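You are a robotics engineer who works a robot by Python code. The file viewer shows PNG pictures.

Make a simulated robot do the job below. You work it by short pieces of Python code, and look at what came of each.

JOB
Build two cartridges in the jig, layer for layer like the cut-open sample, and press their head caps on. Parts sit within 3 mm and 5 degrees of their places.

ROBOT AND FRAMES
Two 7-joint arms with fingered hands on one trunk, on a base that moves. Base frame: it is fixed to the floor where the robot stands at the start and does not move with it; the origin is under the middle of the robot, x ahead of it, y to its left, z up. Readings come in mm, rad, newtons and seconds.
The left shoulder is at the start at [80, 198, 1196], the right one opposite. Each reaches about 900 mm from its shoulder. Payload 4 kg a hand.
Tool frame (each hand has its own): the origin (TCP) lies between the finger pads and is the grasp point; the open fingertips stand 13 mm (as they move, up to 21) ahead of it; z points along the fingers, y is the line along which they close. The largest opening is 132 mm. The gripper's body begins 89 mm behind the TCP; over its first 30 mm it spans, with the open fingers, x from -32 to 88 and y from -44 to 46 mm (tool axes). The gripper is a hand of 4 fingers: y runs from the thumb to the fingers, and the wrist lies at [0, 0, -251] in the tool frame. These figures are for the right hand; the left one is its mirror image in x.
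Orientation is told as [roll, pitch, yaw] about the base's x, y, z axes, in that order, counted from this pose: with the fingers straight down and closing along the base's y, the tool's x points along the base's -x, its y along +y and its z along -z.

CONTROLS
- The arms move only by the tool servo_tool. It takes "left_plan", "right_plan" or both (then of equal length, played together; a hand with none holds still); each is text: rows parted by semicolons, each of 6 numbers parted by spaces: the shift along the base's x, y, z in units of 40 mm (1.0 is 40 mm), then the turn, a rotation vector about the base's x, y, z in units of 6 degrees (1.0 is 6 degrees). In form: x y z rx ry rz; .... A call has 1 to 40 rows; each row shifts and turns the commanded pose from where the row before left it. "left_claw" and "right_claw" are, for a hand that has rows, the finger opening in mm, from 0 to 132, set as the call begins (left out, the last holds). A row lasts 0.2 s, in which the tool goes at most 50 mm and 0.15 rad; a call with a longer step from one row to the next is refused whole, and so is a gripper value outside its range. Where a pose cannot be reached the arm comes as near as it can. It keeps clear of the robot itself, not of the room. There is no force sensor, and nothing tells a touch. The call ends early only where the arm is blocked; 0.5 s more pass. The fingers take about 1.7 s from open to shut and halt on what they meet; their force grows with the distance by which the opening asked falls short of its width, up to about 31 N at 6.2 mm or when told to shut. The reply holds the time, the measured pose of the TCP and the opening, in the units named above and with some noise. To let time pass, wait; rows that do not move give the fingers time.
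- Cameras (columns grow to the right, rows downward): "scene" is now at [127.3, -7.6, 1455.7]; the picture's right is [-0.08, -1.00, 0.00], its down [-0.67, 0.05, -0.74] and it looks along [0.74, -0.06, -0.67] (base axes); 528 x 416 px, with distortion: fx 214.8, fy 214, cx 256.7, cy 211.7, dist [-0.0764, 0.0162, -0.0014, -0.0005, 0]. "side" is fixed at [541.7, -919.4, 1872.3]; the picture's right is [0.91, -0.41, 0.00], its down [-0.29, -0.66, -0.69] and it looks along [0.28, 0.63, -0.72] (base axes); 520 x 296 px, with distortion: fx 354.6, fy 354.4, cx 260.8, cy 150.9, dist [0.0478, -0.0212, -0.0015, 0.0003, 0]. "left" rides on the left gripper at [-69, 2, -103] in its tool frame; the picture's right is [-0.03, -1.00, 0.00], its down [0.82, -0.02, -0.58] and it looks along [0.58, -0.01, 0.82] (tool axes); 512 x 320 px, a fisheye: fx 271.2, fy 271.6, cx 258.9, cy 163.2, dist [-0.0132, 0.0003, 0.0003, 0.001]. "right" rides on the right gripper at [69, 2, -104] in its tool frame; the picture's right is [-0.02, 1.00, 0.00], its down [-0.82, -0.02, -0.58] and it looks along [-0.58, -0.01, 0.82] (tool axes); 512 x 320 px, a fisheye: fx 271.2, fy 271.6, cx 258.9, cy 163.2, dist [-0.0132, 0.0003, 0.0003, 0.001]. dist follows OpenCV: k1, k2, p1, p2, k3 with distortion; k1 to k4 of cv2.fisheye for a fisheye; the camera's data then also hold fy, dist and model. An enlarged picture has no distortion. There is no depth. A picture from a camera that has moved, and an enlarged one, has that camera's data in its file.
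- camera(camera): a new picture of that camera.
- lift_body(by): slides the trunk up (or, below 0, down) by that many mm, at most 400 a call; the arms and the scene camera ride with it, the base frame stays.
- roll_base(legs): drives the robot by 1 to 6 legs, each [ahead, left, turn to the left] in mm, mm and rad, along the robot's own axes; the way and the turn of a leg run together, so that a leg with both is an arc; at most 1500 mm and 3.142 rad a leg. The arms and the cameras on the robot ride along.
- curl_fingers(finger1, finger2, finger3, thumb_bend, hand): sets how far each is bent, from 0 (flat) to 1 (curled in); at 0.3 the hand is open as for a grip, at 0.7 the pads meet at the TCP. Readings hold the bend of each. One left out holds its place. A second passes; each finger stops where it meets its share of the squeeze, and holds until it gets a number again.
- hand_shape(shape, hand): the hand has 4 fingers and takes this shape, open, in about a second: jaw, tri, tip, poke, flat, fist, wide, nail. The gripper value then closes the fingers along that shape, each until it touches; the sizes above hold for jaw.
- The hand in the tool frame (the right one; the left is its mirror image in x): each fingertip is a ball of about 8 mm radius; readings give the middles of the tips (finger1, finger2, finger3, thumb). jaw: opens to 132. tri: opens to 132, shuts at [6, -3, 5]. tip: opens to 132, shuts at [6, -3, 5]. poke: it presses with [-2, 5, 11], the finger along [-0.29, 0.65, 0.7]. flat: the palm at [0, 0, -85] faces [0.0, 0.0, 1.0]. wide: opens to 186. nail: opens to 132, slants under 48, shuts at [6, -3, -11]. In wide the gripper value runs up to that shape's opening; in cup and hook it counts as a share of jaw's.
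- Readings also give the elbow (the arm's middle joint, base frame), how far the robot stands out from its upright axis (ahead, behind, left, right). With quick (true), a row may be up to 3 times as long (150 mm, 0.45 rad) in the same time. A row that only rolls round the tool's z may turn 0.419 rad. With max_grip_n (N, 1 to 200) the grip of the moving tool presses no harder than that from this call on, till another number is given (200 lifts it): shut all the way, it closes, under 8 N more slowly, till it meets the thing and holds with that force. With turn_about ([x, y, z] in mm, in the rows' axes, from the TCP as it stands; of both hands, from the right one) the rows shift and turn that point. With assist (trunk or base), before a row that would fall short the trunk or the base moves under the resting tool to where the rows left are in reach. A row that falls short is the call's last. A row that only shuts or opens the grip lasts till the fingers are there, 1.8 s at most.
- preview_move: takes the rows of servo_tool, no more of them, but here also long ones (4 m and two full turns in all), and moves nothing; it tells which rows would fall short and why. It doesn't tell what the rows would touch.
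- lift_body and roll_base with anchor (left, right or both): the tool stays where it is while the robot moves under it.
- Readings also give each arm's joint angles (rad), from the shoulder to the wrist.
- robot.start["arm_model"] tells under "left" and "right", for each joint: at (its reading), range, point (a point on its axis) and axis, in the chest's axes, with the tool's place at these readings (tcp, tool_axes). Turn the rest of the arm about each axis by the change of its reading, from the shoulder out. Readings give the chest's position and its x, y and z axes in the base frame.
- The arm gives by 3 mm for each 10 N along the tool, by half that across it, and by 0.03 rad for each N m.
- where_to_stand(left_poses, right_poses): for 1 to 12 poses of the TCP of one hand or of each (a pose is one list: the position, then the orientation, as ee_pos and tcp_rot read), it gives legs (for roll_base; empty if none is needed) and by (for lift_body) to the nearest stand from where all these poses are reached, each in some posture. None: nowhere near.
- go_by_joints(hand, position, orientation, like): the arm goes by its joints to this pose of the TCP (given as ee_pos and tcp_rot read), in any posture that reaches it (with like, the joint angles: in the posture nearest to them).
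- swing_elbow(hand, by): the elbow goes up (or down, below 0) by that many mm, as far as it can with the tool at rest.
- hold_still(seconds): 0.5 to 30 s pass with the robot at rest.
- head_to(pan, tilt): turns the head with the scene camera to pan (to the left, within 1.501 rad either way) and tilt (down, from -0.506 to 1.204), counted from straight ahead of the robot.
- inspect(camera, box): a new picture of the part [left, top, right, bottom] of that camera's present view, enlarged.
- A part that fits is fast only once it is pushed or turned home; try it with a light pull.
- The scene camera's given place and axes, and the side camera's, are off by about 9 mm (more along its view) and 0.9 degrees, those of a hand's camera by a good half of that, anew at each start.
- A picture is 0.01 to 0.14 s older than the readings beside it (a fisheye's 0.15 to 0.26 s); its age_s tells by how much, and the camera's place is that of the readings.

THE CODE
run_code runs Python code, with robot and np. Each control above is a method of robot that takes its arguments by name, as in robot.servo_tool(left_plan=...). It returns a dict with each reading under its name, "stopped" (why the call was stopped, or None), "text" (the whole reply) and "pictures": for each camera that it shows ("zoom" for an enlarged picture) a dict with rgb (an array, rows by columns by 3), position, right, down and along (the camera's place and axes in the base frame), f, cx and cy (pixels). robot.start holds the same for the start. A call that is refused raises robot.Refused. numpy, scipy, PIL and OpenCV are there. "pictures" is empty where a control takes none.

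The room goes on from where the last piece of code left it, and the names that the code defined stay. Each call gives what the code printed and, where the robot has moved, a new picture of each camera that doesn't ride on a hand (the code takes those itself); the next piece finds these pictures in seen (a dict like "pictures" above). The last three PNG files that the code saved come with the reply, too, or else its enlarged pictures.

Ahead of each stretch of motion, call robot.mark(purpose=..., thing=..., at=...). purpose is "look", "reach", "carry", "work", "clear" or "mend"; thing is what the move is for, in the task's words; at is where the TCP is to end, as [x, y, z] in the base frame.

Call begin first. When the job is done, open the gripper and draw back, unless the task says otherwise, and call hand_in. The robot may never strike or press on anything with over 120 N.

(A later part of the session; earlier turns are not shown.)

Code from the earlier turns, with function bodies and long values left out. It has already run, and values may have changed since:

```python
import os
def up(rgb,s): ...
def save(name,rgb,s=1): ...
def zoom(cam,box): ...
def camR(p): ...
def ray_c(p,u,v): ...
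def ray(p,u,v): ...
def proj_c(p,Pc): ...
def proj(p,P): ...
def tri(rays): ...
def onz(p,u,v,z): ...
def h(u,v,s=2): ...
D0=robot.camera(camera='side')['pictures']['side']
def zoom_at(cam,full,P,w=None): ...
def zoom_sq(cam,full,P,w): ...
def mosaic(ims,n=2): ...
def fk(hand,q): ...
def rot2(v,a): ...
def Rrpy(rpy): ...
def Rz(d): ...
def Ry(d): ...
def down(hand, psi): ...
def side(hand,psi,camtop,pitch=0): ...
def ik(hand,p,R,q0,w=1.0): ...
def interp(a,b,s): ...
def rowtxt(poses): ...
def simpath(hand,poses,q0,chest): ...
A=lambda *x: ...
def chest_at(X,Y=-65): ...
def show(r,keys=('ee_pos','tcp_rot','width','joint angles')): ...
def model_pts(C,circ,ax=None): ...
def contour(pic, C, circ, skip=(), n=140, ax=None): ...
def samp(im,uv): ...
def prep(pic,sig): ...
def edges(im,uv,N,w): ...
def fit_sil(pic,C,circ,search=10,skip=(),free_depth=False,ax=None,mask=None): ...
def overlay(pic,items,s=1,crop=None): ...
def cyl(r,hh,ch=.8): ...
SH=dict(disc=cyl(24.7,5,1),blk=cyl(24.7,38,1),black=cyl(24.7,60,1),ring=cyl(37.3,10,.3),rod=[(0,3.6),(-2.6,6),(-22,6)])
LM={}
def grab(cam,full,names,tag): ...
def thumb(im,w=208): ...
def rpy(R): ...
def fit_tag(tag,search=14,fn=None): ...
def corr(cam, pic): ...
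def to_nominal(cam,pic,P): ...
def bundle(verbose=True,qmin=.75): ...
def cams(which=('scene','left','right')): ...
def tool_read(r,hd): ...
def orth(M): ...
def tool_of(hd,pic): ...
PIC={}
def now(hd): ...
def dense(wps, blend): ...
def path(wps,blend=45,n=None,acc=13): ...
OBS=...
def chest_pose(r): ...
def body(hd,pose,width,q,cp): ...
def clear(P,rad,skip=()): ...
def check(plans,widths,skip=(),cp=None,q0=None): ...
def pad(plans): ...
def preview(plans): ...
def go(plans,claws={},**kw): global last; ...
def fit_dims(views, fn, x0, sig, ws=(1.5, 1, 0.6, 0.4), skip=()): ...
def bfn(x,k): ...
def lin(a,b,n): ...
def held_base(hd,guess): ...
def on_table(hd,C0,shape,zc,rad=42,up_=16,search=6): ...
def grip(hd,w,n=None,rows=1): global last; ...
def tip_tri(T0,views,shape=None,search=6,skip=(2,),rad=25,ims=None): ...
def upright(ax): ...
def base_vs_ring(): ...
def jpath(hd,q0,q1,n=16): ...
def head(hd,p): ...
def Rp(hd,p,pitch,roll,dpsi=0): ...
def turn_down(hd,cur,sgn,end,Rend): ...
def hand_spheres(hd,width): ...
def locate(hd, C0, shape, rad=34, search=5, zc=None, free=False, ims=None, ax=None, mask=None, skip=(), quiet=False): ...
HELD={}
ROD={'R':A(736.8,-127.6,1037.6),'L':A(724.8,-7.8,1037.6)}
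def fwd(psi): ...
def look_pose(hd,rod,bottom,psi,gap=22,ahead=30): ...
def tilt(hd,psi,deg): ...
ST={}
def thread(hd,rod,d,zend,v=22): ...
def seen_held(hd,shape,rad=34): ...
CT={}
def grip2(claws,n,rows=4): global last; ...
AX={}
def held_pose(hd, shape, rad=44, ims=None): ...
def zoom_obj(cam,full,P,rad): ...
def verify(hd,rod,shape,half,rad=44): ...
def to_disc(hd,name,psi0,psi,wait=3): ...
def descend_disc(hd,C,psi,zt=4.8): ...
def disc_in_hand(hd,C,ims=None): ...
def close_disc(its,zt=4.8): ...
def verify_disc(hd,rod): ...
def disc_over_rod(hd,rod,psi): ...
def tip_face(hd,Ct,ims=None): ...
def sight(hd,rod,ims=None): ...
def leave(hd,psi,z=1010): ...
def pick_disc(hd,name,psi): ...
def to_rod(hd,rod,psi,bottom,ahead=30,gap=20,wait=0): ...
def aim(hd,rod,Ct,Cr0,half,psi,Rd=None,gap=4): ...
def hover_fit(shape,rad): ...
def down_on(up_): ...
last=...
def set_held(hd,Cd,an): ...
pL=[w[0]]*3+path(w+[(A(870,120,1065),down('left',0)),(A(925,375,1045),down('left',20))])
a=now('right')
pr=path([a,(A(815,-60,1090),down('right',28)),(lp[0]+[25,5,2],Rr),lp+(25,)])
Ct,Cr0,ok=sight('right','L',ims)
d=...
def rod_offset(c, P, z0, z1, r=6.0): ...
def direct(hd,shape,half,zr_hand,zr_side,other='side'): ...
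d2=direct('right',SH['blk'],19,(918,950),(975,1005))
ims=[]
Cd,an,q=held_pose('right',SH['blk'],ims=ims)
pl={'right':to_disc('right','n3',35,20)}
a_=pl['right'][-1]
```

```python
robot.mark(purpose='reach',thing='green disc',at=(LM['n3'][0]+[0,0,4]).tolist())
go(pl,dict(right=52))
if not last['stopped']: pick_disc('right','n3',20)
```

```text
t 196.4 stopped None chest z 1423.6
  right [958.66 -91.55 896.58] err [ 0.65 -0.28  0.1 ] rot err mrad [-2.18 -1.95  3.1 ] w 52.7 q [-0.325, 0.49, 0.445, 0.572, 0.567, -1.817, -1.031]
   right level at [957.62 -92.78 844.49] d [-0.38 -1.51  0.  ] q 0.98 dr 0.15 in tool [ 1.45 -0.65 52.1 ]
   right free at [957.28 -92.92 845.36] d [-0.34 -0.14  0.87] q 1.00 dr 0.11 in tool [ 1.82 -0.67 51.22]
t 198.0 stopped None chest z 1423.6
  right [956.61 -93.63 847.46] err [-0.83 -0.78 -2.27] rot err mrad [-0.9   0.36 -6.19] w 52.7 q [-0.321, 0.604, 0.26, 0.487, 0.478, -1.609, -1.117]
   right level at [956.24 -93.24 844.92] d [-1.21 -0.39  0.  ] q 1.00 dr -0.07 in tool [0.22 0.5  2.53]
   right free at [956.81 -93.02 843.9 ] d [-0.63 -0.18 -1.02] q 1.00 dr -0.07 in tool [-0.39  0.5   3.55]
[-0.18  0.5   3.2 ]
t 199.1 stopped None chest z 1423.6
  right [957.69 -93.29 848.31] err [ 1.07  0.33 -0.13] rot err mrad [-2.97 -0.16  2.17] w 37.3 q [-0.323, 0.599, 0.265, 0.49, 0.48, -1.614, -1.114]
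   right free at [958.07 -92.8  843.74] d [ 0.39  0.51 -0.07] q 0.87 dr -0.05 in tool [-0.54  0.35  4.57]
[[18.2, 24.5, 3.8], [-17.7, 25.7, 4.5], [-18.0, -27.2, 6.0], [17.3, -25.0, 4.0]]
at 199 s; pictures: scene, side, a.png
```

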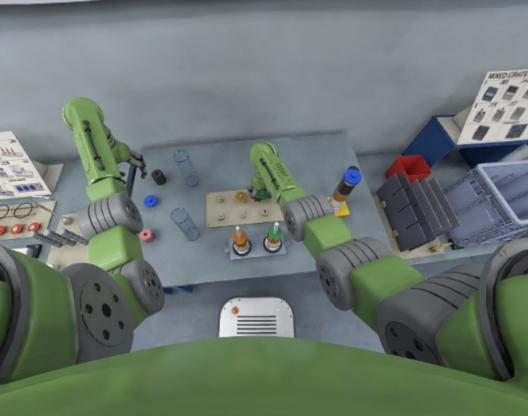

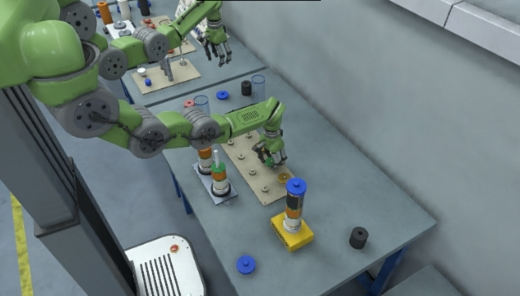

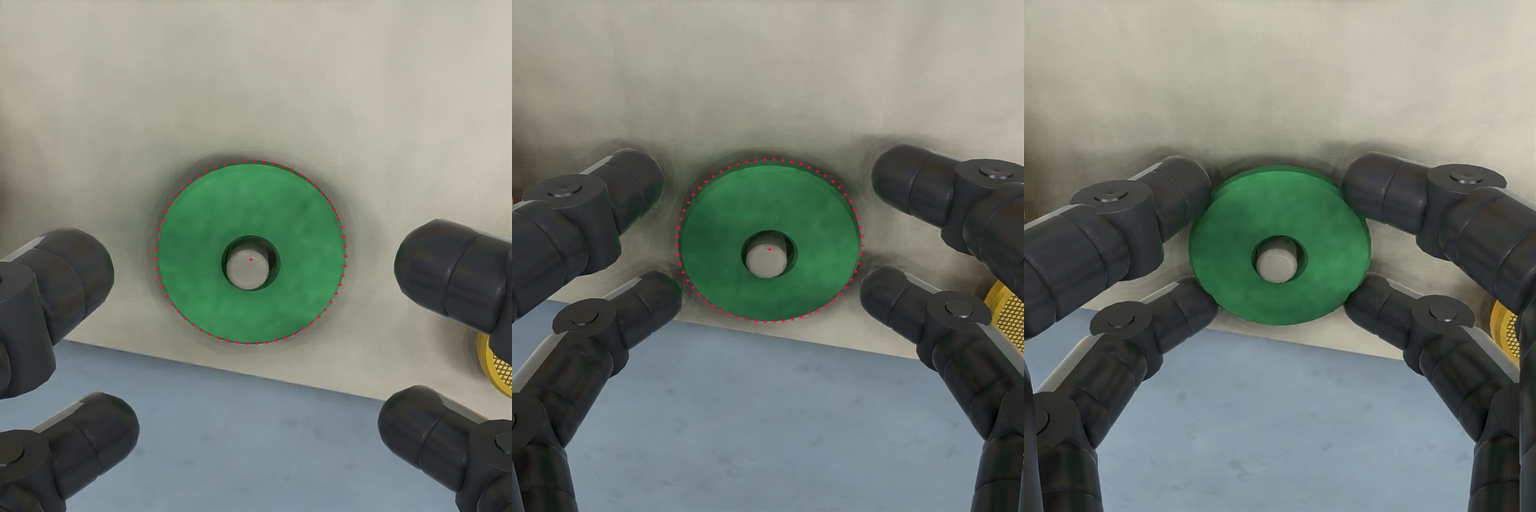

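```python
pl={'right':to_rod('right','L',35,7,wait=3)}; check(pl,{})
if preview(pl):
    robot.mark(purpose='carry',thing='green disc onto the left rod',at=(ROD['L']+[0,0,-76]).tolist())
    go(pl); d=disc_over_rod('right','L',35)
```

```text
right 19 rows; ik err 0.0 clear (22, 'rodL', 18, 'row', 17) q [-0.73 -0.36  1.53  0.8   1.04 -2.57 -0.41]
arm to arm 131 row 15
every row is in reach
t 204.1 stopped None chest z 1422.1
  right [ 748.04   10.13 1064.85] err [-1.34  0.73  0.25] rot err mrad [5.02 4.27 6.32] w 36.6 q [-0.733, -0.353, 1.522, 0.806, 1.065, -2.595, -0.396]
   right free at [ 747.86   10.63 1060.33] d [-0.39 -0.12  0.05] q 0.79 dr 0.05 in tool [-0.14  0.48  4.52]
  shift [ 0.39  0.13 -0.05]
   right level at [ 722.11  -10.21 1037.6 ] d [-2.69 -2.41  0.  ] q 0.73 dr -0.13 in tool [32.91 -1.76 27.25]
   face shift [0.85 0.7  0.  ]
   right level at [723.75  -9.87 837.61] d [-0.84 -1.79  0.  ] q 0.66 dr -0.41 in tool [ 31.25  -3.75 227.24]
  tip-ring [ -0.79   0.36 199.99]
t 205.5 stopped None chest z 1422.1
  right [ 723.27   -9.32 1049.93] err [0.14 0.69 1.31] rot err mrad [-1.27 -4.04 -0.35] w 35.9 q [-0.738, -0.529, 1.55, 0.942, 1.04, -2.566, -0.415]
   right free at [ 723.08   -8.87 1045.66] d [-0.04 -0.05  0.25] q 0.79 dr 0.05 in tool [-0.09  0.46  4.27]
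   right level at [724.62  -9.61 837.61] d [ 0.03 -1.53  0.  ] q 0.69 dr -0.35 in tool [ -0.52  -1.7  212.32]
tip - part [ 0.75 -0.38 -8.06]
at 206 s; pictures: scene, side, a.png
```

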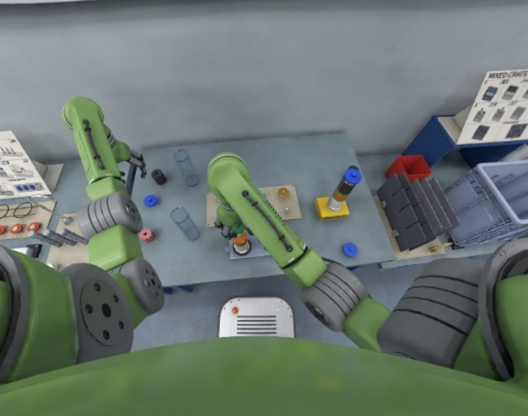

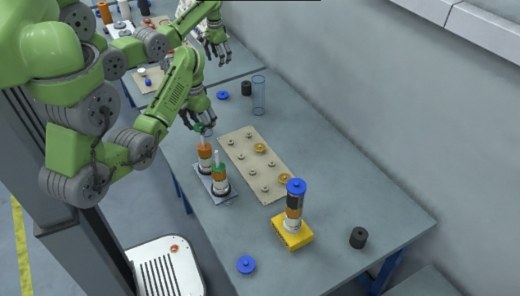

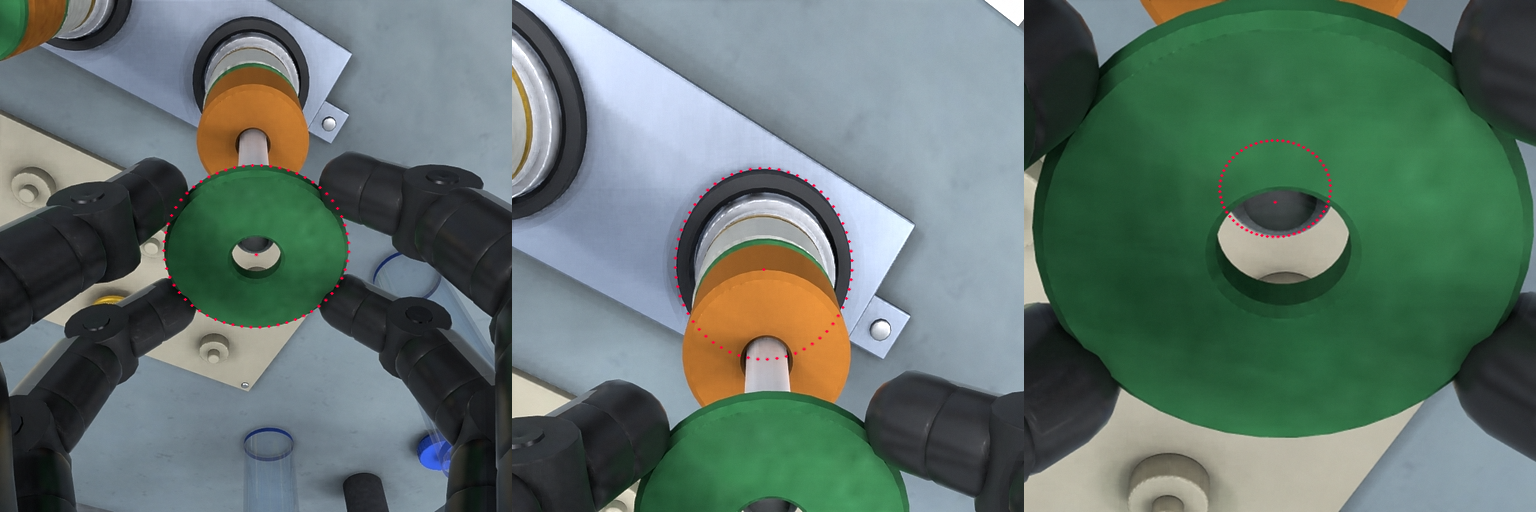

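```python
thread('right','L',d,962.5); seen_held('right',SH['disc'])
OBS['stackL']=(724.8,-7.8,25,954); cp=chest_pose(last); print(cp[0])
w=leave('right',35); pr=[w[0]]*3+path(w+[(A(900,-100,1040),down('right',15)),(A(975,-300,1040),down('right',-10))])
pl={'right':pr}; check({'right':pr[5:]},dict(right=54)); qs=check(pl,dict(right=54),skip=('rodL','stackL')); preview(pl)
tl=tool_read(last,'left')
for dX in (125,140):
  for tl_ in (0,):
    o=A(dX,0,0); print(dX)
    gk={'right':(LM['kR'][0]+[0,0,24.5],down('right',-25)),'left':(LM['kL'][0]+[0,0,24.5],down('left',25))}
    check({'left':lin((tl[0]+o,tl[1]),gk['left'],4),'right':path([(pr[-1][0]+o,pr[-1][1]),(A(1070,-490,1010),gk['right'][1]),gk['right']])},dict(left=54,right=54),cp=(cp[0]+o,cp[1]),q0=qs,skip=('kL','kR'))
```

```text
t 207.7 stopped None chest z 1422.1
  right [723.44 -11.26 960.64] err [-0.58 -1.56 -1.86] rot err mrad [-1.24  4.2  -0.14] w 36.3 q [-0.733, -0.466, 1.234, 1.042, 0.827, -2.274, -0.634]
   right free at [723.29 -10.8  956.23] d [ 0.03 -0.03  0.11] q 0.72 dr 0.02 in tool [-0.15  0.44  4.41]
  shift in hand [-0.01 -0.04 -0.11]
[ 367.2  -61.9 1422.1]
right 13 rows; ik err 0.0 clear (17, 'rodL', 18, 'row', 1) q [ 0.07  0.35  0.93  0.54  0.84 -2.29 -0.63]
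arm to arm 131 row 2
right 18 rows; ik err 0.0 clear (30, 'sample', 16, 'row', 18) q [ 0.07  0.35  0.93  0.54  0.84 -2.3  -0.63]
arm to arm 131 row 7
every row is in reach
125
left 4 rows; ik err 0.0 clear (49, 'capL', 0, 'row', 4) q [ 0.48  0.56  0.36  0.51  0.52 -1.72 -1.08]
right 11 rows; ik err 0.0 clear (32, 'sample', 32, 'row', 11) q [ 0.46  0.71  0.23  0.42  0.49 -1.63 -1.11]
arm to arm 296 row 0
140
left 4 rows; ik err 0.0 clear (49, 'capL', 0, 'row', 4) q [ 0.49  0.46  0.44  0.57  0.55 -1.77 -1.07]
right 11 rows; ik err 0.0 clear (24, 'sample', 31, 'row', 11) q [ 0.47  0.58  0.35  0.48  0.52 -1.7  -1.09]
arm to arm 296 row 0
at 208 s; pictures: scene, side, a.png
```

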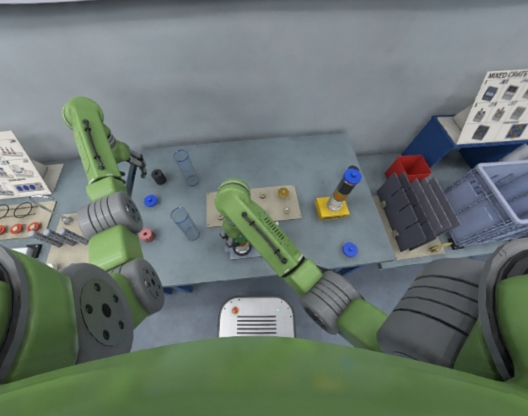

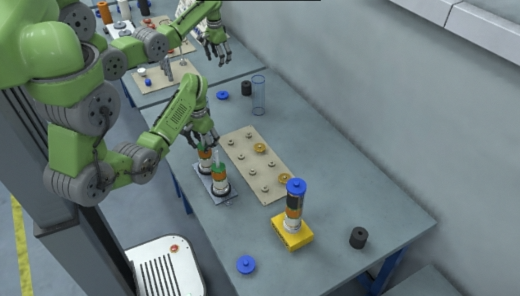

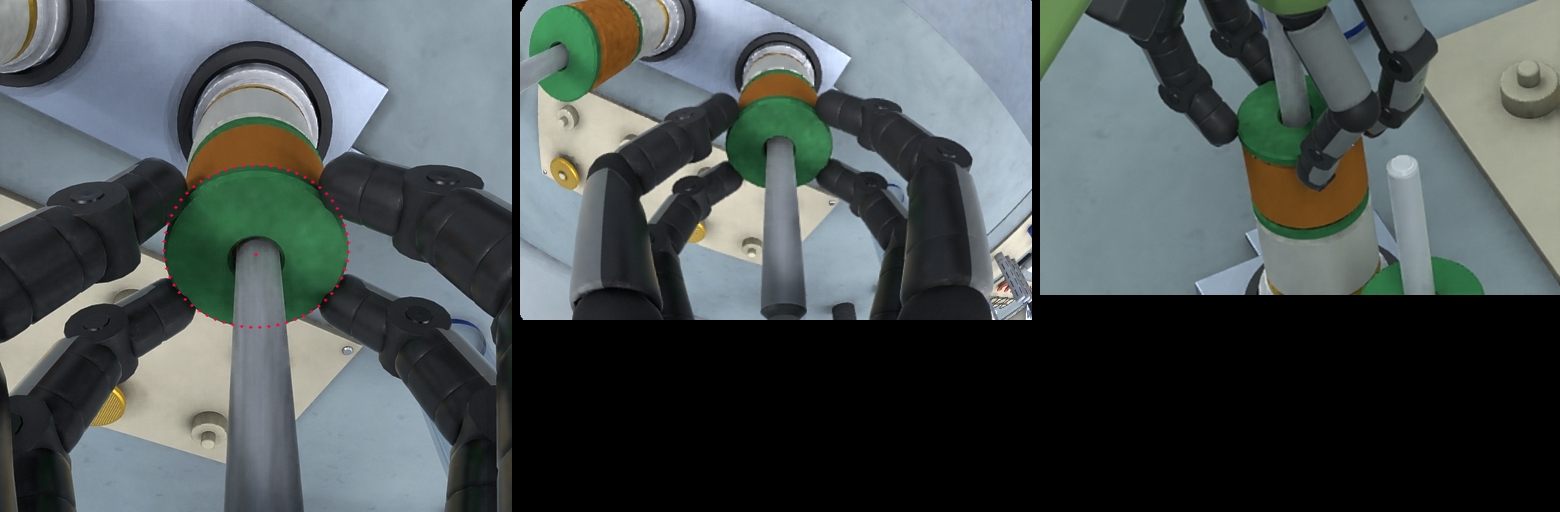

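```python
robot.mark(purpose='clear',thing='green disc',at=pr[-1][0].tolist())
go(pl,dict(right=54))
if not last['stopped']:
    robot.mark(purpose='reach',thing='black blocks',at=(LM['kR'][0]+[0,0,17]).tolist())
    last=robot.roll_base(legs=[[112,0,0]]); show(last)
    TG={'left':'kL','right':'kR'}; RG={'left':tilt('left',25,4),'right':tilt('right',-25,4)}
    pl={'left':path([now('left'),(LM['kL'][0]+[0,0,78],RG['left'],25)]),'right':path([now('right'),(A(1072,-485,1020),RG['right']),(LM['kR'][0]+[0,0,78],RG['right'],25)])}; pl={hd:p+[p[-1]]*3 for hd,p in pl.items()}
    qs=check(pl,dict(left=54,right=54)); preview(pl)
    ex={hd:p+[(p[-1][0]-[0,0,30],p[-1][1]),(p[-1][0]-[0,0,62],p[-1][1])] for hd,p in pl.items()}; check(ex,dict(left=54,right=54),skip=('kL','kR')); preview(ex)
```

```text
t 212.6 stopped None chest z 1421.1
  right [ 974.79 -300.3  1042.21] err [-0.21 -0.3   2.21] rot err mrad [-4.81 -0.62 -2.06] w 54.6 q [0.068, 0.319, 0.988, 0.52, 0.84, -2.3, -0.625]
t 214.6 stopped None base [473.6, -59.3, -0.003] chest [482.7, -64.2, 1421.6]
left [1038.4, 376.3, 1043.0] [0.005, 0.002, -2.79] 53.2 [0.475, 0.358, 0.911, 0.578, 0.869, -2.332, -0.829]
right [1088.1, -297.8, 1043.2] [-0.003, -0.001, -0.175] 54.6 [0.066, 0.314, 0.995, 0.522, 0.841, -2.304, -0.621]
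left 10 rows; ik err 0.0 clear (31, 'kL', 6, 'row', 7) q [ 0.47  0.41  0.58  0.62  0.6  -1.87 -1.01]
right 13 rows; ik err 0.0 clear (31, 'kR', 18, 'row', 10) q [ 0.45  0.5   0.53  0.53  0.57 -1.8  -1.02]
arm to arm 294 row 0
every row is in reach
left 12 rows; ik err 0.0 clear (46, 'capL', 1, 'row', 12) q [ 0.47  0.52  0.37  0.54  0.49 -1.62 -1.12]
right 15 rows; ik err 0.0 clear (17, 'sample', 32, 'row', 15) q [ 0.45  0.64  0.28  0.45  0.46 -1.55 -1.13]
arm to arm 294 row 0
every row is in reach
at 215 s; pictures: scene, side
```

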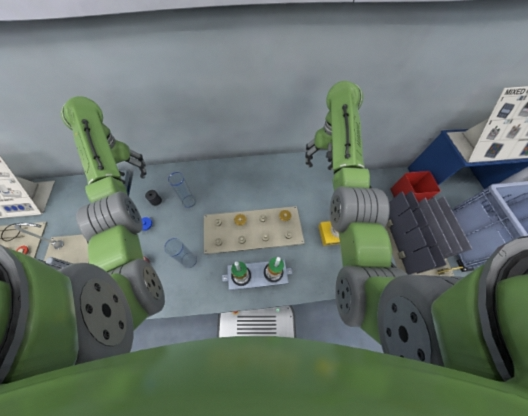

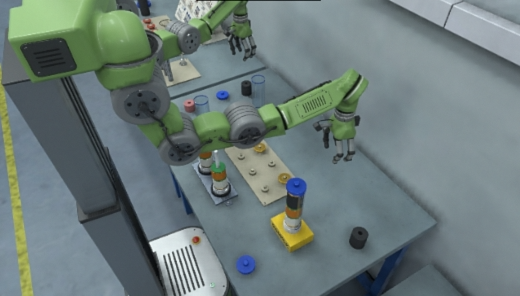

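```python
RG['right']=tilt('right',-25,2.5)
pl={'left':path([now('left'),(LM['kL'][0]+[0,0,75],RG['left'],25)]),'right':path([now('right'),(A(1072,-485,1020),RG['right']),(LM['kR'][0]+[0,0,75],RG['right'],25)])}; pl={hd:p+[p[-1]]*3 for hd,p in pl.items()}
go(pl); ims,ok=hover_fit(SH['black'],52); print(last['right_elbow'],last['chest position'])
def down_on(ups):
    pl={}
    for hd in TG:
        a=tool_of(hd,PIC[hd]); g=CT[hd]+[0,0,ups[hd]]-5*RG[hd][:,2]
        p=path([a,(g+[0,0,25],RG[hd],20),(g,RG[hd],10)],blend=10); pl[hd]=p+[p[-1]]
    return pl
pl=down_on(dict(left=12,right=17)); check(pl,dict(left=54,right=54),skip=('kL','kR')); preview(pl)
ims.append(zoom_sq('side',D0,A(900,-390,1130),60)['rgb']); save('a.png',mosaic(ims,3))
```

```text
t 218.0 stopped None chest z 1420.5
  left [1051.53  381.85  927.03] err [ 0.71 -0.46  0.23] rot err mrad [5.2  1.71 0.29] w 53.2 q [0.469, 0.417, 0.569, 0.618, 0.588, -1.854, -1.014]
  right [1069.29 -505.83  928.93] err [1.67 2.03 2.29] rot err mrad [ 0.52 -2.01 -0.18] w 54.6 q [0.445, 0.545, 0.511, 0.489, 0.567, -1.806, -1.014]
   left level at [1051.84  380.78  851.8 ] d [ 1.02 -1.53  0.  ] q 1.00 dr -0.19 in tool [-5.47  1.51 75.02]
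   left free at [1052.32  380.96  850.66] d [ 0.47  0.18 -1.14] q 1.00 dr -0.19 in tool [-5.04  1.55 76.19]
   right level at [1067.1  -506.79  851.64] d [-0.52  1.07  0.  ] q 1.00 dr 0.07 in tool [ 5.07 -1.9  77.14]
   right free at [1067.05 -506.8   851.75] d [-0.05 -0.01  0.11] q 1.00 dr 0.01 in tool [ 5.11 -1.93 77.03]
[780.9, -368.9, 1224.8] [480.2, -64.1, 1420.5]
left 6 rows; ik err 0.0 clear (47, 'capL', 1, 'row', 5) q [ 0.46  0.53  0.36  0.53  0.49 -1.62 -1.12]
right 6 rows; ik err 0.0 clear (25, 'sample', 32, 'row', 5) q [ 0.45  0.69  0.27  0.41  0.47 -1.57 -1.12]
arm to arm 333 row 0
every row is in reach
at 218 s; pictures: scene, side, a.png
```

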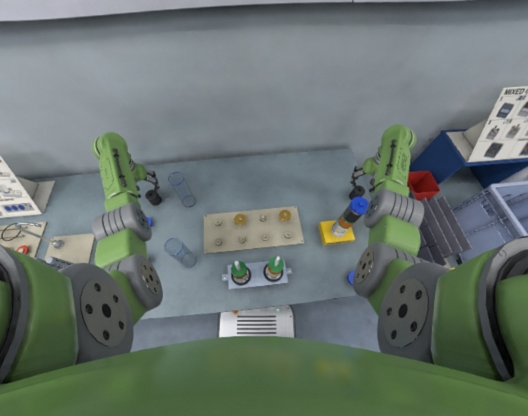

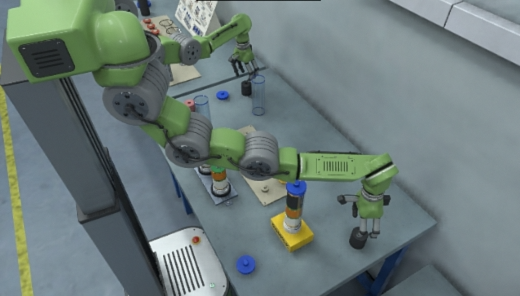

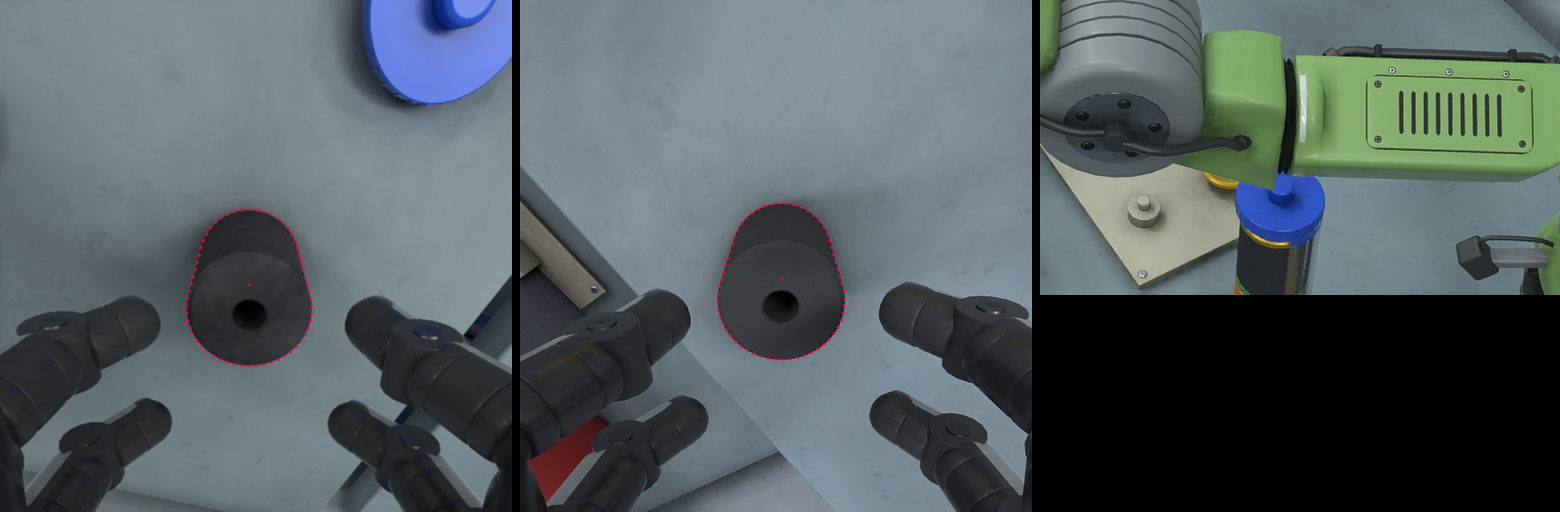

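```python
z=corr('side',zoom_sq('side',D0,A(900,-390,1130),60)); cp=chest_pose(last); q=np.array(last['right_joint angles']); pts=fk('right',q)[2]@cp[1].T+cp[0]
u=(pts[5]-pts[1]); u[2]=0; u/=np.linalg.norm(u); n=np.cross(u,[0,0,1])
for nm,px in (('housing corner',(235,188)),('forearm edge',(300,177))):
    o,d_=ray(z,*px)
    for w_ in (25,40): s=(w_-(o-pts[5])@n)/(d_@n); print(nm,w_,o+s*d_)
print('J5 now',pts[4]); q1,_=ik('right',cp[1].T@(pl['right'][-1][0]-cp[0]),cp[1].T@pl['right'][-1][1],q); p1=fk('right',q1)[2]@cp[1].T+cp[0]; print('J5 then',p1[4],p1[5]-pts[5])
```

```text
housing corner 25 [ 857.05 -432.81 1151.26]
housing corner 40 [ 848.85 -445.52 1169.87]
forearm edge 25 [ 890.73 -448.93 1162.48]
forearm edge 40 [ 881.66 -461.21 1180.79]
J5 now [ 870.2  -411.44 1187.24]
J5 then [ 873.89 -414.05 1167.26] [ -0.39  -1.15 -57.05]
at 218 s; pictures: 843_zoom.png
```

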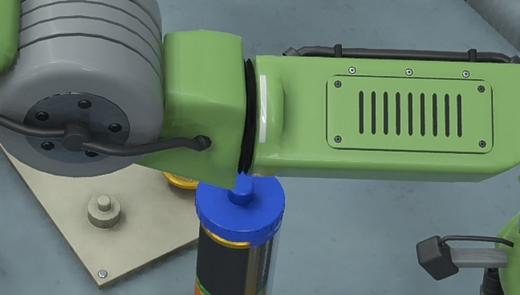

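```python
go(pl); ims=[]; ok=last['stopped'] is None
for hd in TG: _,it,q=locate(hd,CT[hd],SH['black'],rad=52,search=4,free=True,ims=ims); ok&=q>.6 and np.linalg.norm(it[:2])<4
if ok:
    grip2(dict(left=0,right=0),12)
    for hd in TG:
        _,HELD[hd],_=locate(hd,CT[hd],SH['black'],rad=52,search=3,free=True,ims=ims); AX[hd]=tool_of(hd,PIC[hd])[1].T@A(0,0,1)
save('a.png',mosaic(ims,2))
for k in ('kL','kR'): OBS.pop(k,None)
```

```text
t 219.6 stopped None chest z 1420.5
  left [1051.81  379.55  869.3 ] err [ 0.05 -1.17  1.08] rot err mrad [-4.67 -5.61  1.33] w 53.2 q [0.471, 0.511, 0.379, 0.543, 0.499, -1.625, -1.121]
  right [1066.42 -508.39  872.21] err [-0.45 -1.68 -1.48] rot err mrad [ 0.46 -0.15 -2.5 ] w 54.6 q [0.45, 0.658, 0.293, 0.422, 0.471, -1.583, -1.117]
   left free at [1052.01  380.93  851.96] d [-0.06  0.06  0.73] q 0.96 dr 0.13 in tool [-0.5  -1.28 17.34]
   right free at [1067.05 -509.02  850.94] d [-0.02 -2.22 -0.75] q 0.98 dr -0.22 in tool [ 0.09 -0.32 21.28]
left w 31.7 [[-17.9, 23.7, 4.6], [17.7, 24.7, 5.5], [18.5, -23.7, 4.5], [-19.3, -21.9, 5.4]] None
right w 31.3 [[17.9, 22.1, 5.1], [-18.1, 26.2, 4.4], [-17.7, -26.6, 4.5], [19.9, -20.4, 5.2]] None
   left free at [1054.46  379.73  853.49] d [ 2.38 -1.14  2.26] q 0.79 dr 0.21 in tool [ 0.76  0.85 16.4 ]
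   right free at [1068.16 -508.24  850.81] d [ 1.09 -1.45 -0.88] q 0.76 dr -0.32 in tool [-0.48  0.69 21.13]
at 223 s; pictures: scene, side, a.png
```

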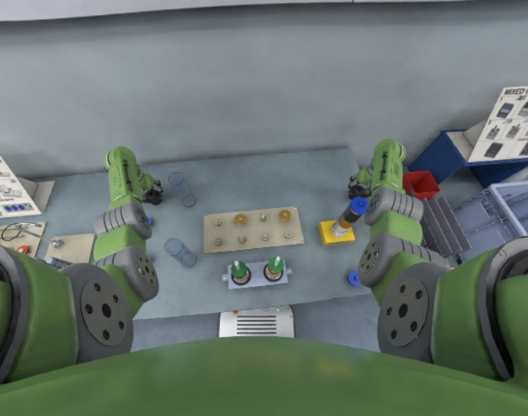

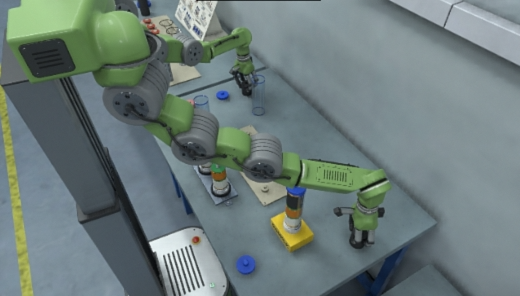

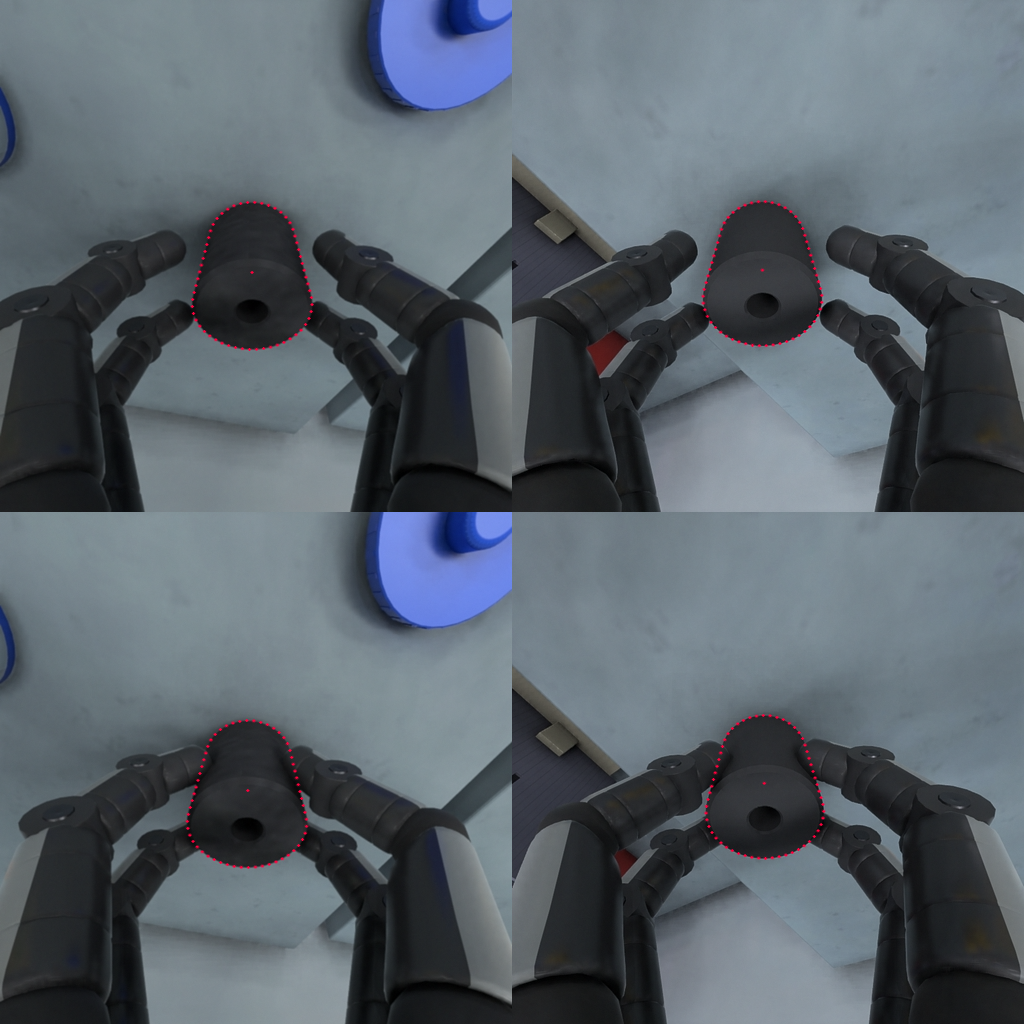

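```python
dB=A(129,0,0); a=tool_of('right',PIC['right']); b=tool_of('left',PIC['left'])
lpR=ROD['R']+38*fwd(18)+[0,0,50.6+12]
pl={'right':path([a,(a[0]+[-2,0,50],a[1],25),(A(1060,-480,1050),a[1]),(A(1020,-280,1100),tilt('right',0,2.5)),(lpR+dB,tilt('right',18,2.5))],blend=60),
    'left':path([b,(b[0]+[-2,0,50],b[1],25),(A(1025,360,1085),b[1]),(A(820,100,1095)+dB,tilt('left',-8,4))],blend=60)}
qs=check(pl,{})
if preview(pl):
    robot.mark(purpose='carry',thing='black blocks to the jig',at=lpR.tolist())
    go(pl); ok=last['stopped'] is None
    for hd in TG: _,_,q=held_pose(hd,SH['black'],52); ok&=q>.5
    if ok:
        last=robot.roll_base(legs=[[-128,0,0]]); last=robot.hold_still(seconds=1.5); show(last)
        now('left'); now('right'); ims=[]
        Cd,an,q=held_pose('right',SH['black'],52,ims=ims); Ct,Cr0,ok=sight('right','R',ims); print(ok)
        save('a.png',mosaic(ims,3))
```

```text
left 15 rows; ik err 0.0 clear (51, 'capL', 1, 'row', 0) q [-0.08 -0.49  1.64  0.9   1.08 -2.62 -0.55]
right 17 rows; ik err 0.0 clear (26, 'sample', 32, 'row', 0) q [-0.4  -0.55  1.66  0.97  1.2  -2.76 -0.28]
arm to arm 109 row 17
every row is in reach
t 226.5 stopped None chest z 1416.9
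  right [ 903.2  -116.27 1101.47] err [ 1.26 -0.41  1.27] rot err mrad [1.41 2.49 0.67] w 31.0 q [-0.403, -0.539, 1.676, 0.948, 1.227, -2.791, -0.255]
  left [ 947.89  101.3  1093.36] err [-1.11  1.3  -1.64] rot err mrad [-3.1   3.16  0.1 ] w 31.4 q [-0.079, -0.471, 1.592, 0.956, 1.155, -2.698, -0.482]
   left held [ 0.95  1.01 16.32] shift [ 0.19  0.17 -0.08] axis (deg) [-0.89  0.18] was [ 0.3 -0.2] q 0.80 e 0.12
   right held [-0.91  0.42 20.94] shift [-0.43 -0.27 -0.19] axis (deg) [ 0.14 -0.27] was [ 0.12 -0.06] q 0.82 e 0.12
t 230.0 stopped None base [345.6, -64.9, -0.004] chest [347.2, -62.0, 1417.0]
left [816.5, 100.6, 1092.2] [0.004, 0.066, 3.001] 31.7 [-0.079, -0.473, 1.595, 0.956, 1.155, -2.698, -0.48]
right [772.6, -116.8, 1101.6] [0.002, -0.039, 0.313] 30.2 [-0.403, -0.539, 1.676, 0.948, 1.227, -2.791, -0.255]
   right held [-1.13  0.32 21.11] shift [-0.65 -0.38 -0.01] axis (deg) [-0.19  0.08] was [0.23 0.  ] q 0.81 e 0.11
   right level at [ 736.58 -129.84 1037.6 ] d [-0.22 -2.24  0.  ] q 1.00 dr 0.04 in tool [38.94 -1.37 62.92]
   face shift [ 0.1  -0.05  0.  ]
   right level at [ 736.41 -129.58  837.61] d [-0.16 -2.29  0.  ] q 0.63 dr -0.26 in tool [ 46.92  -1.4  262.75]
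  tip-ring [  0.27  -0.31 199.99]
True
at 230 s; pictures: scene, side, a.png
```

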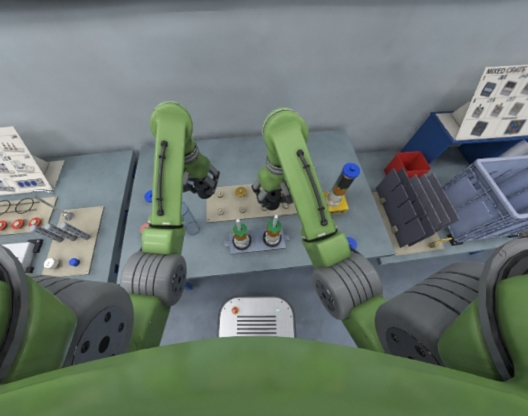

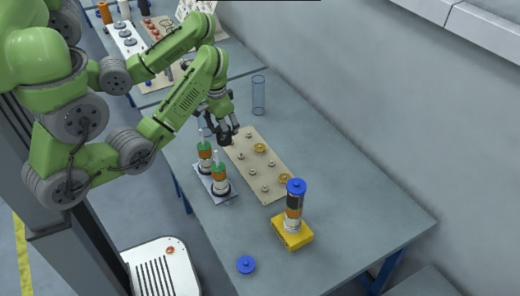

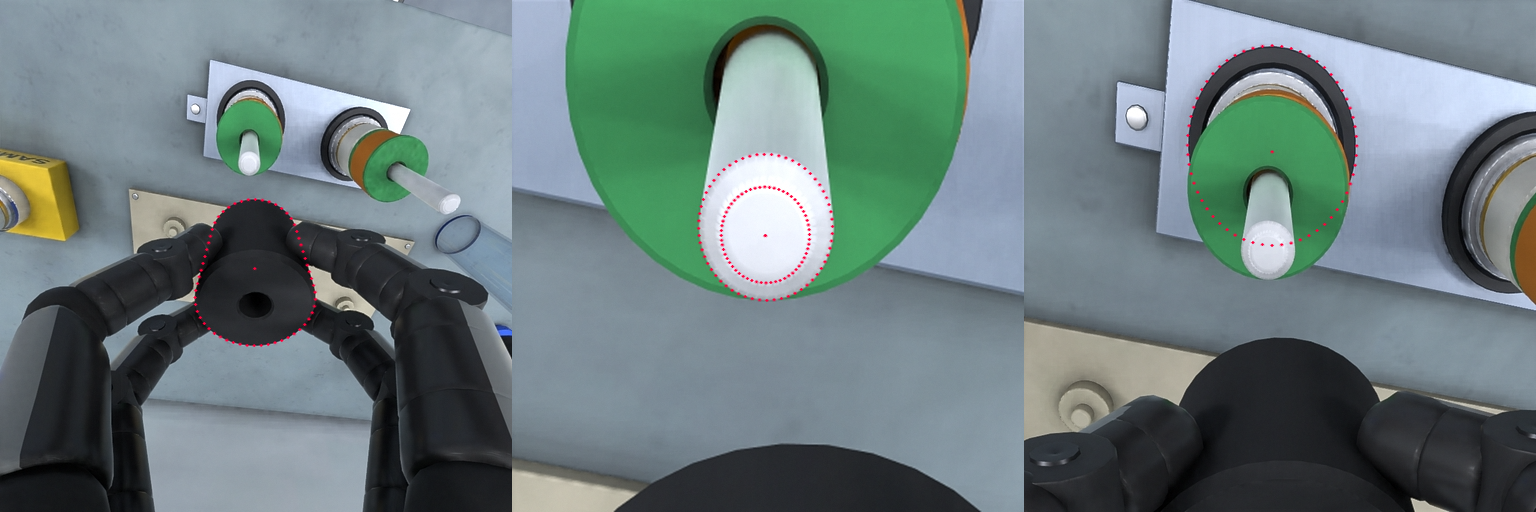

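```python
def aim(hd,rod,Ct,Cr0,half,psi,Rd=None,gap=4,via=6):
    t,R=tool_of(hd,PIC[hd]); ST['tmr']=Ct-Cr0; Rd=R if Rd is None else Rd
    tg=Ct+[0,0,half+gap]-Rd@HELD[hd]
    p=path([(t,R),(tg+[0,0,via],Rd,14),(tg,Rd,6)],blend=10); pl={hd:p+[p[-1]]*2}
    if not preview(pl): raise RuntimeError('out of reach')
    go(pl)
Rd=set_held('right',Cd,an)
robot.mark(purpose='carry',thing='black block onto the right rod',at=(ROD['R']+[0,0,-33]).tolist())
aim('right','R',Ct,Cr0,29.5,18,Rd=Rd,via=4); d=verify('right','R',SH['black'],29.5,52)
os.rename('a.png','b.png'); d2=direct('right',SH['black'],29.5,(958,966),(975,1005))
```

```text
every row is in reach
t 232.4 stopped None chest z 1417.0
  right [ 734.96 -130.83 1090.49] err [-0.04  0.02 -1.67] rot err mrad [ 0.1   1.69 -0.48] w 30.4 q [-0.403, -0.735, 1.677, 1.15, 1.274, -2.836, -0.209]
   right held [-1.28  0.41 21.  ] shift [-0.15  0.1  -0.12] axis (deg) [-0.17 -0.05] was [ 0.1  -0.01] q 0.80 e 0.12
   right level at [ 736.65 -128.57  837.61] d [ 0.07 -1.28  0.  ] q 0.71 dr -0.40 in tool [  6.59   0.48 252.81]
tip - underside [ 0.11  0.83 -2.45]
   right held [-1.31  0.42 20.92] shift [-0.18  0.11 -0.19] axis (deg) [-0.09  0.04] was [ 0.1  -0.01] q 0.77 e 0.08
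  hand [-0.3   0.95  0.  ] 0.80 +- 0.00
   side [-0.97  0.24  0.  ] -0.15 +- 0.10 q 0.56 dr -0.13 [-0.19  1.14  1.09]
  direct offset [0.39 0.96]
at 232 s; pictures: scene, side, b.png, a.png
```

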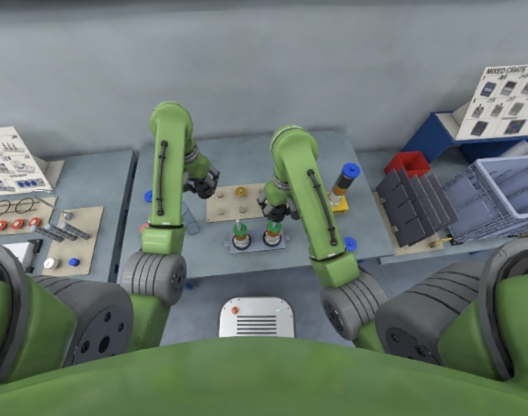

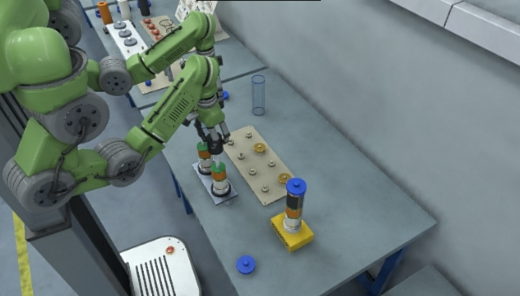

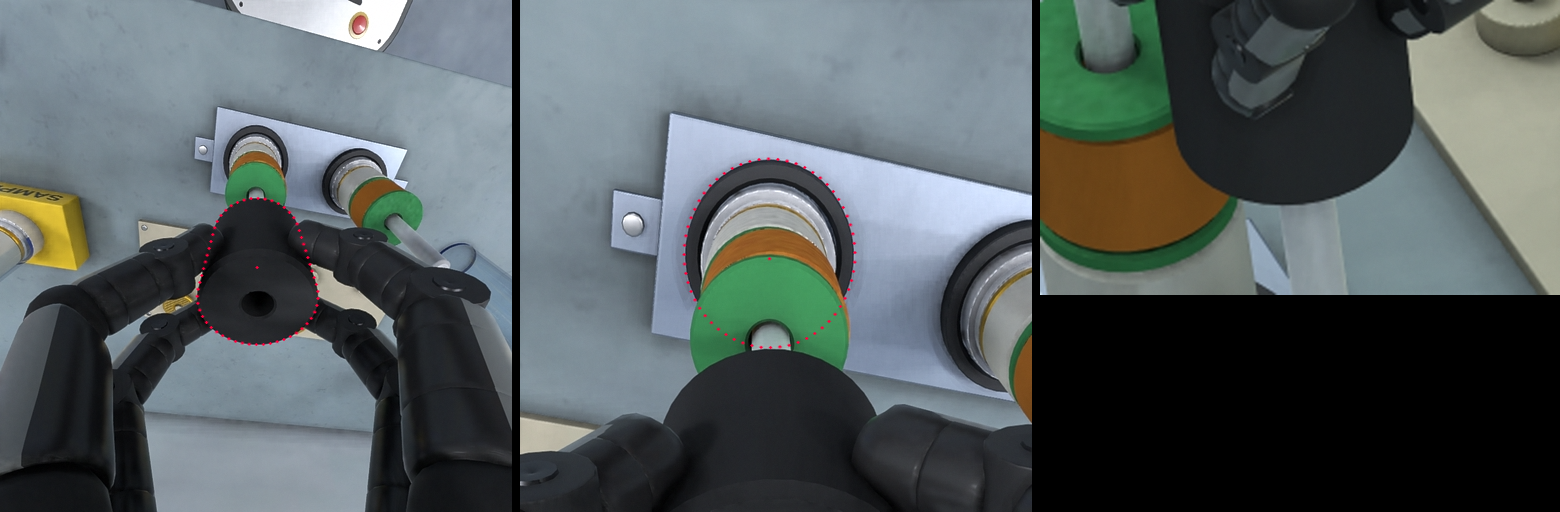

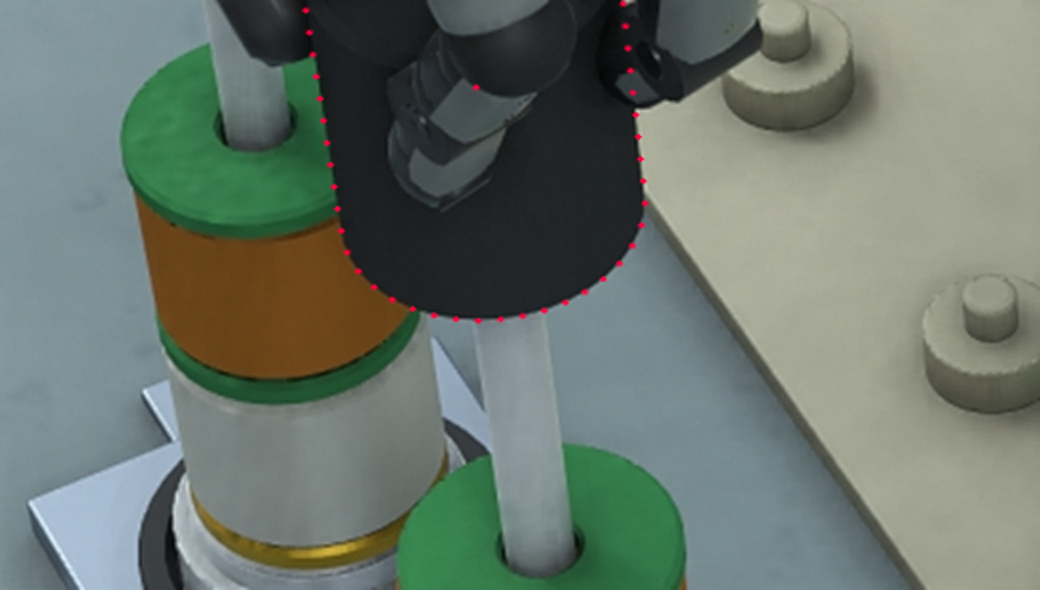

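```python
S=robot.camera(camera='scene')['pictures']['scene']
P=tip_tri(A(724.8,-7.8,952),[('scene',S),('side',D0)],SH['disc'],search=5,skip=(),rad=36)
ztop=P[2]+2.5; print('stack top',ztop)
if 950<ztop<960:
    thread('right','R',(d+d2)/2,ztop+50.5+.5,v=16); ims=[]; Cd,an,q=held_pose('right',SH['black'],52,ims=ims); print(Cd)
    ims+=[PIC['right']['rgb'],zoom_sq('side',D0,A(736,-128,970),26)['rgb']]; save('a.png',mosaic(ims,3))
```

```text
scene q 0.92 dr 0.11
   side q 0.63 dr 0.12
  tri [723.83  -9.13 955.84] [0.21 0.21]
stack top 958.3352525531277
t 234.9 stopped None chest z 1416.6
  right [ 735.04 -129.62 1009.25] err [-0.17  0.31 -0.08] rot err mrad [-1.36 -4.2   2.07] w 30.4 q [-0.408, -0.661, 1.358, 1.265, 0.969, -2.482, -0.508]
   right held [-1.23  0.43 20.9 ] shift [-0.1   0.12 -0.21] axis (deg) [-0.29  0.21] was [-0.14  0.07] q 0.79 e 0.11
[ 736.83 -128.54  988.41]
at 235 s; pictures: scene, side, a.png
```

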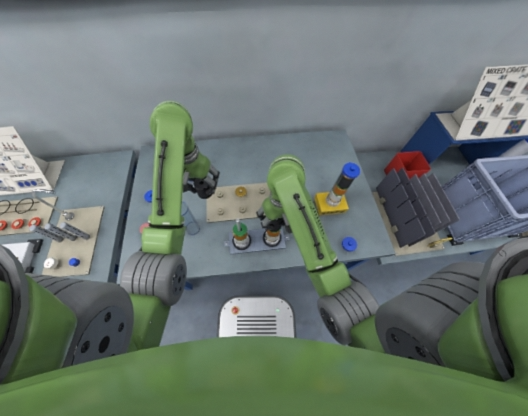

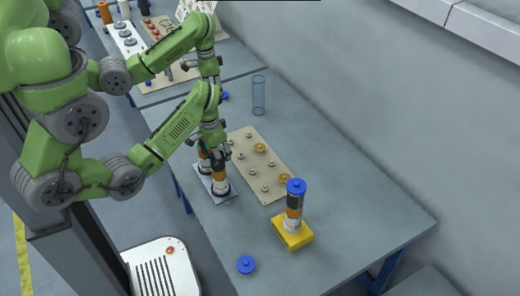

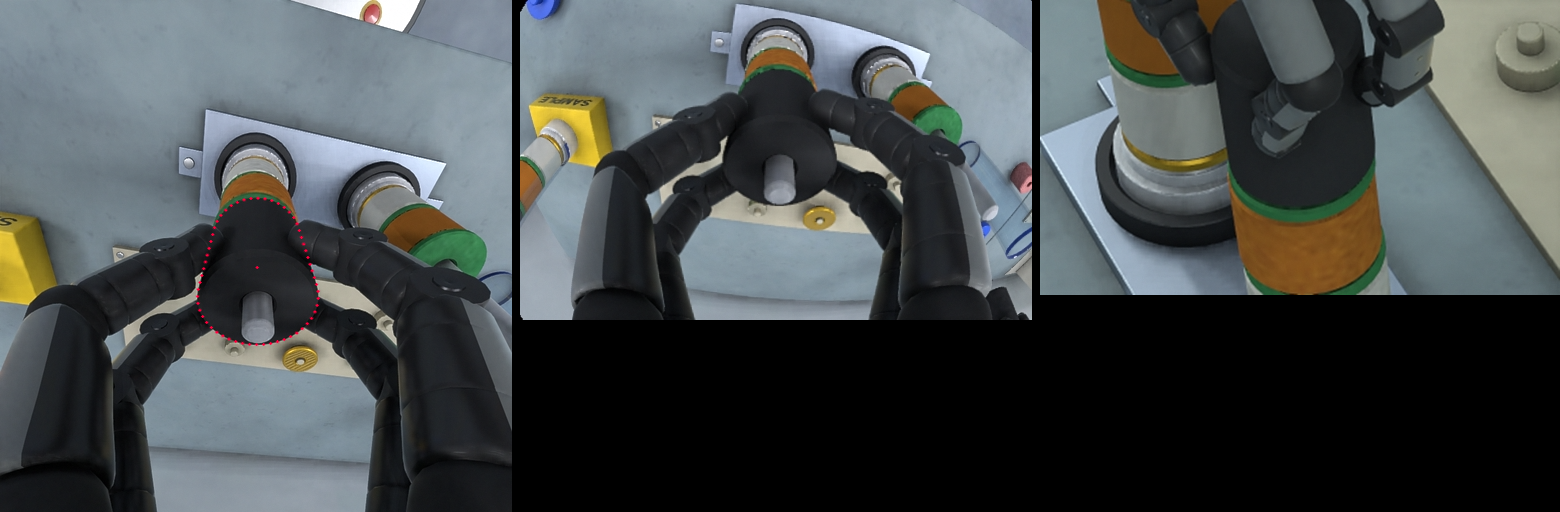

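```python
OBS['stackR']=(736.8,-127.6,25,1018); OBS['stackL']=(724.8,-7.8,25,959)
def to_disc(hd,name,psi0,psi,wait=3,z=1010):
    w=leave(hd,psi0,z); Rd=down(hd,psi); h_=LM[name][0]
    p=[w[0]]*wait+path(w+[(A(h_[0]-12,h_[1],1000),Rd,42,50),(h_+[0,0,52],Rd)])
    return p+[p[-1]]*2
pr=to_disc('right','g4',18,8,z=1048)
b=now('left'); Rl=tilt('left',-20,4); lp=(ROD['L']+38*fwd(-20)+[0,0,46+12],Rl); pL=path([b,(lp[0]+[25,10,1],Rl),lp+(25,)])
pl={'right':pr,'left':[b]*11+pL+[pL[-1]]*2}
check({'right':pr[5:]},dict(right=52)); check(pl,dict(right=52),skip=('rodR','stackR'))
ex=dict(pl); ex['right']=pr+[(pr[-1][0]-[0,0,48],pr[-1][1])]; preview(ex)
if preview(pl):
    robot.mark(purpose='carry',thing='black block onto the left rod',at=(ROD['L']+[0,0,-33]).tolist())
    go(pl,dict(right=52)); ims=[]
    Cd,an,q=held_pose('left',SH['black'],52,ims=ims); Ct,Cr0,ok=sight('left','L',ims); print(ok); save('a.png',mosaic(ims,3))
```

```text
right 12 rows; ik err 0.0 clear (15, 'stackR', 18, 'row', 0) q [-0.14  0.58  0.38  0.53  0.56 -1.8  -1.01]
arm to arm 105 row 2
left 20 rows; ik err 0.0 clear (47, 'rodL', 6, 'row', 18) q [-0.44 -0.6   1.66  1.02  1.15 -2.71 -0.33]
right 17 rows; ik err 0.0 clear (57, 'rodL', 9, 'row', 0) q [-0.14  0.58  0.37  0.54  0.56 -1.8  -1.01]
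arm to arm 89 row 18
every row is in reach
every row is in reach
t 240.5 stopped None chest z 1412.2
  right [ 968.53 -186.07  895.63] err [-0.03 -1.64 -0.81] rot err mrad [4.16 0.09 0.84] w 52.4 q [-0.143, 0.525, 0.515, 0.433, 0.553, -1.772, -1.023]
  left [ 757.42  -21.29 1094.65] err [-3.09 -0.5  -0.95] rot err mrad [ 3.3   1.91 -2.61] w 31.1 q [-0.44, -0.606, 1.644, 1.07, 1.204, -2.773, -0.269]
   left held [ 1.02  0.97 16.31] shift [ 0.26  0.12 -0.09] axis (deg) [-0.57 -0.23] was [ 0.14 -0.59] q 0.76 e 0.12
   left level at [ 721.86   -8.11 1037.6 ] d [-2.94 -0.31  0.  ] q 0.69 dr -0.11 in tool [-41.65   0.02  54.39]
   face shift [ 1.15 -0.35  0.  ]
   left level at [723.27  -8.86 837.61] d [-1.32 -0.79  0.  ] q 0.63 dr -0.42 in tool [-53.44   0.73 254.04]
  tip-ring [ -0.26   0.4  199.99]
True
at 241 s; pictures: scene, side, a.png
```

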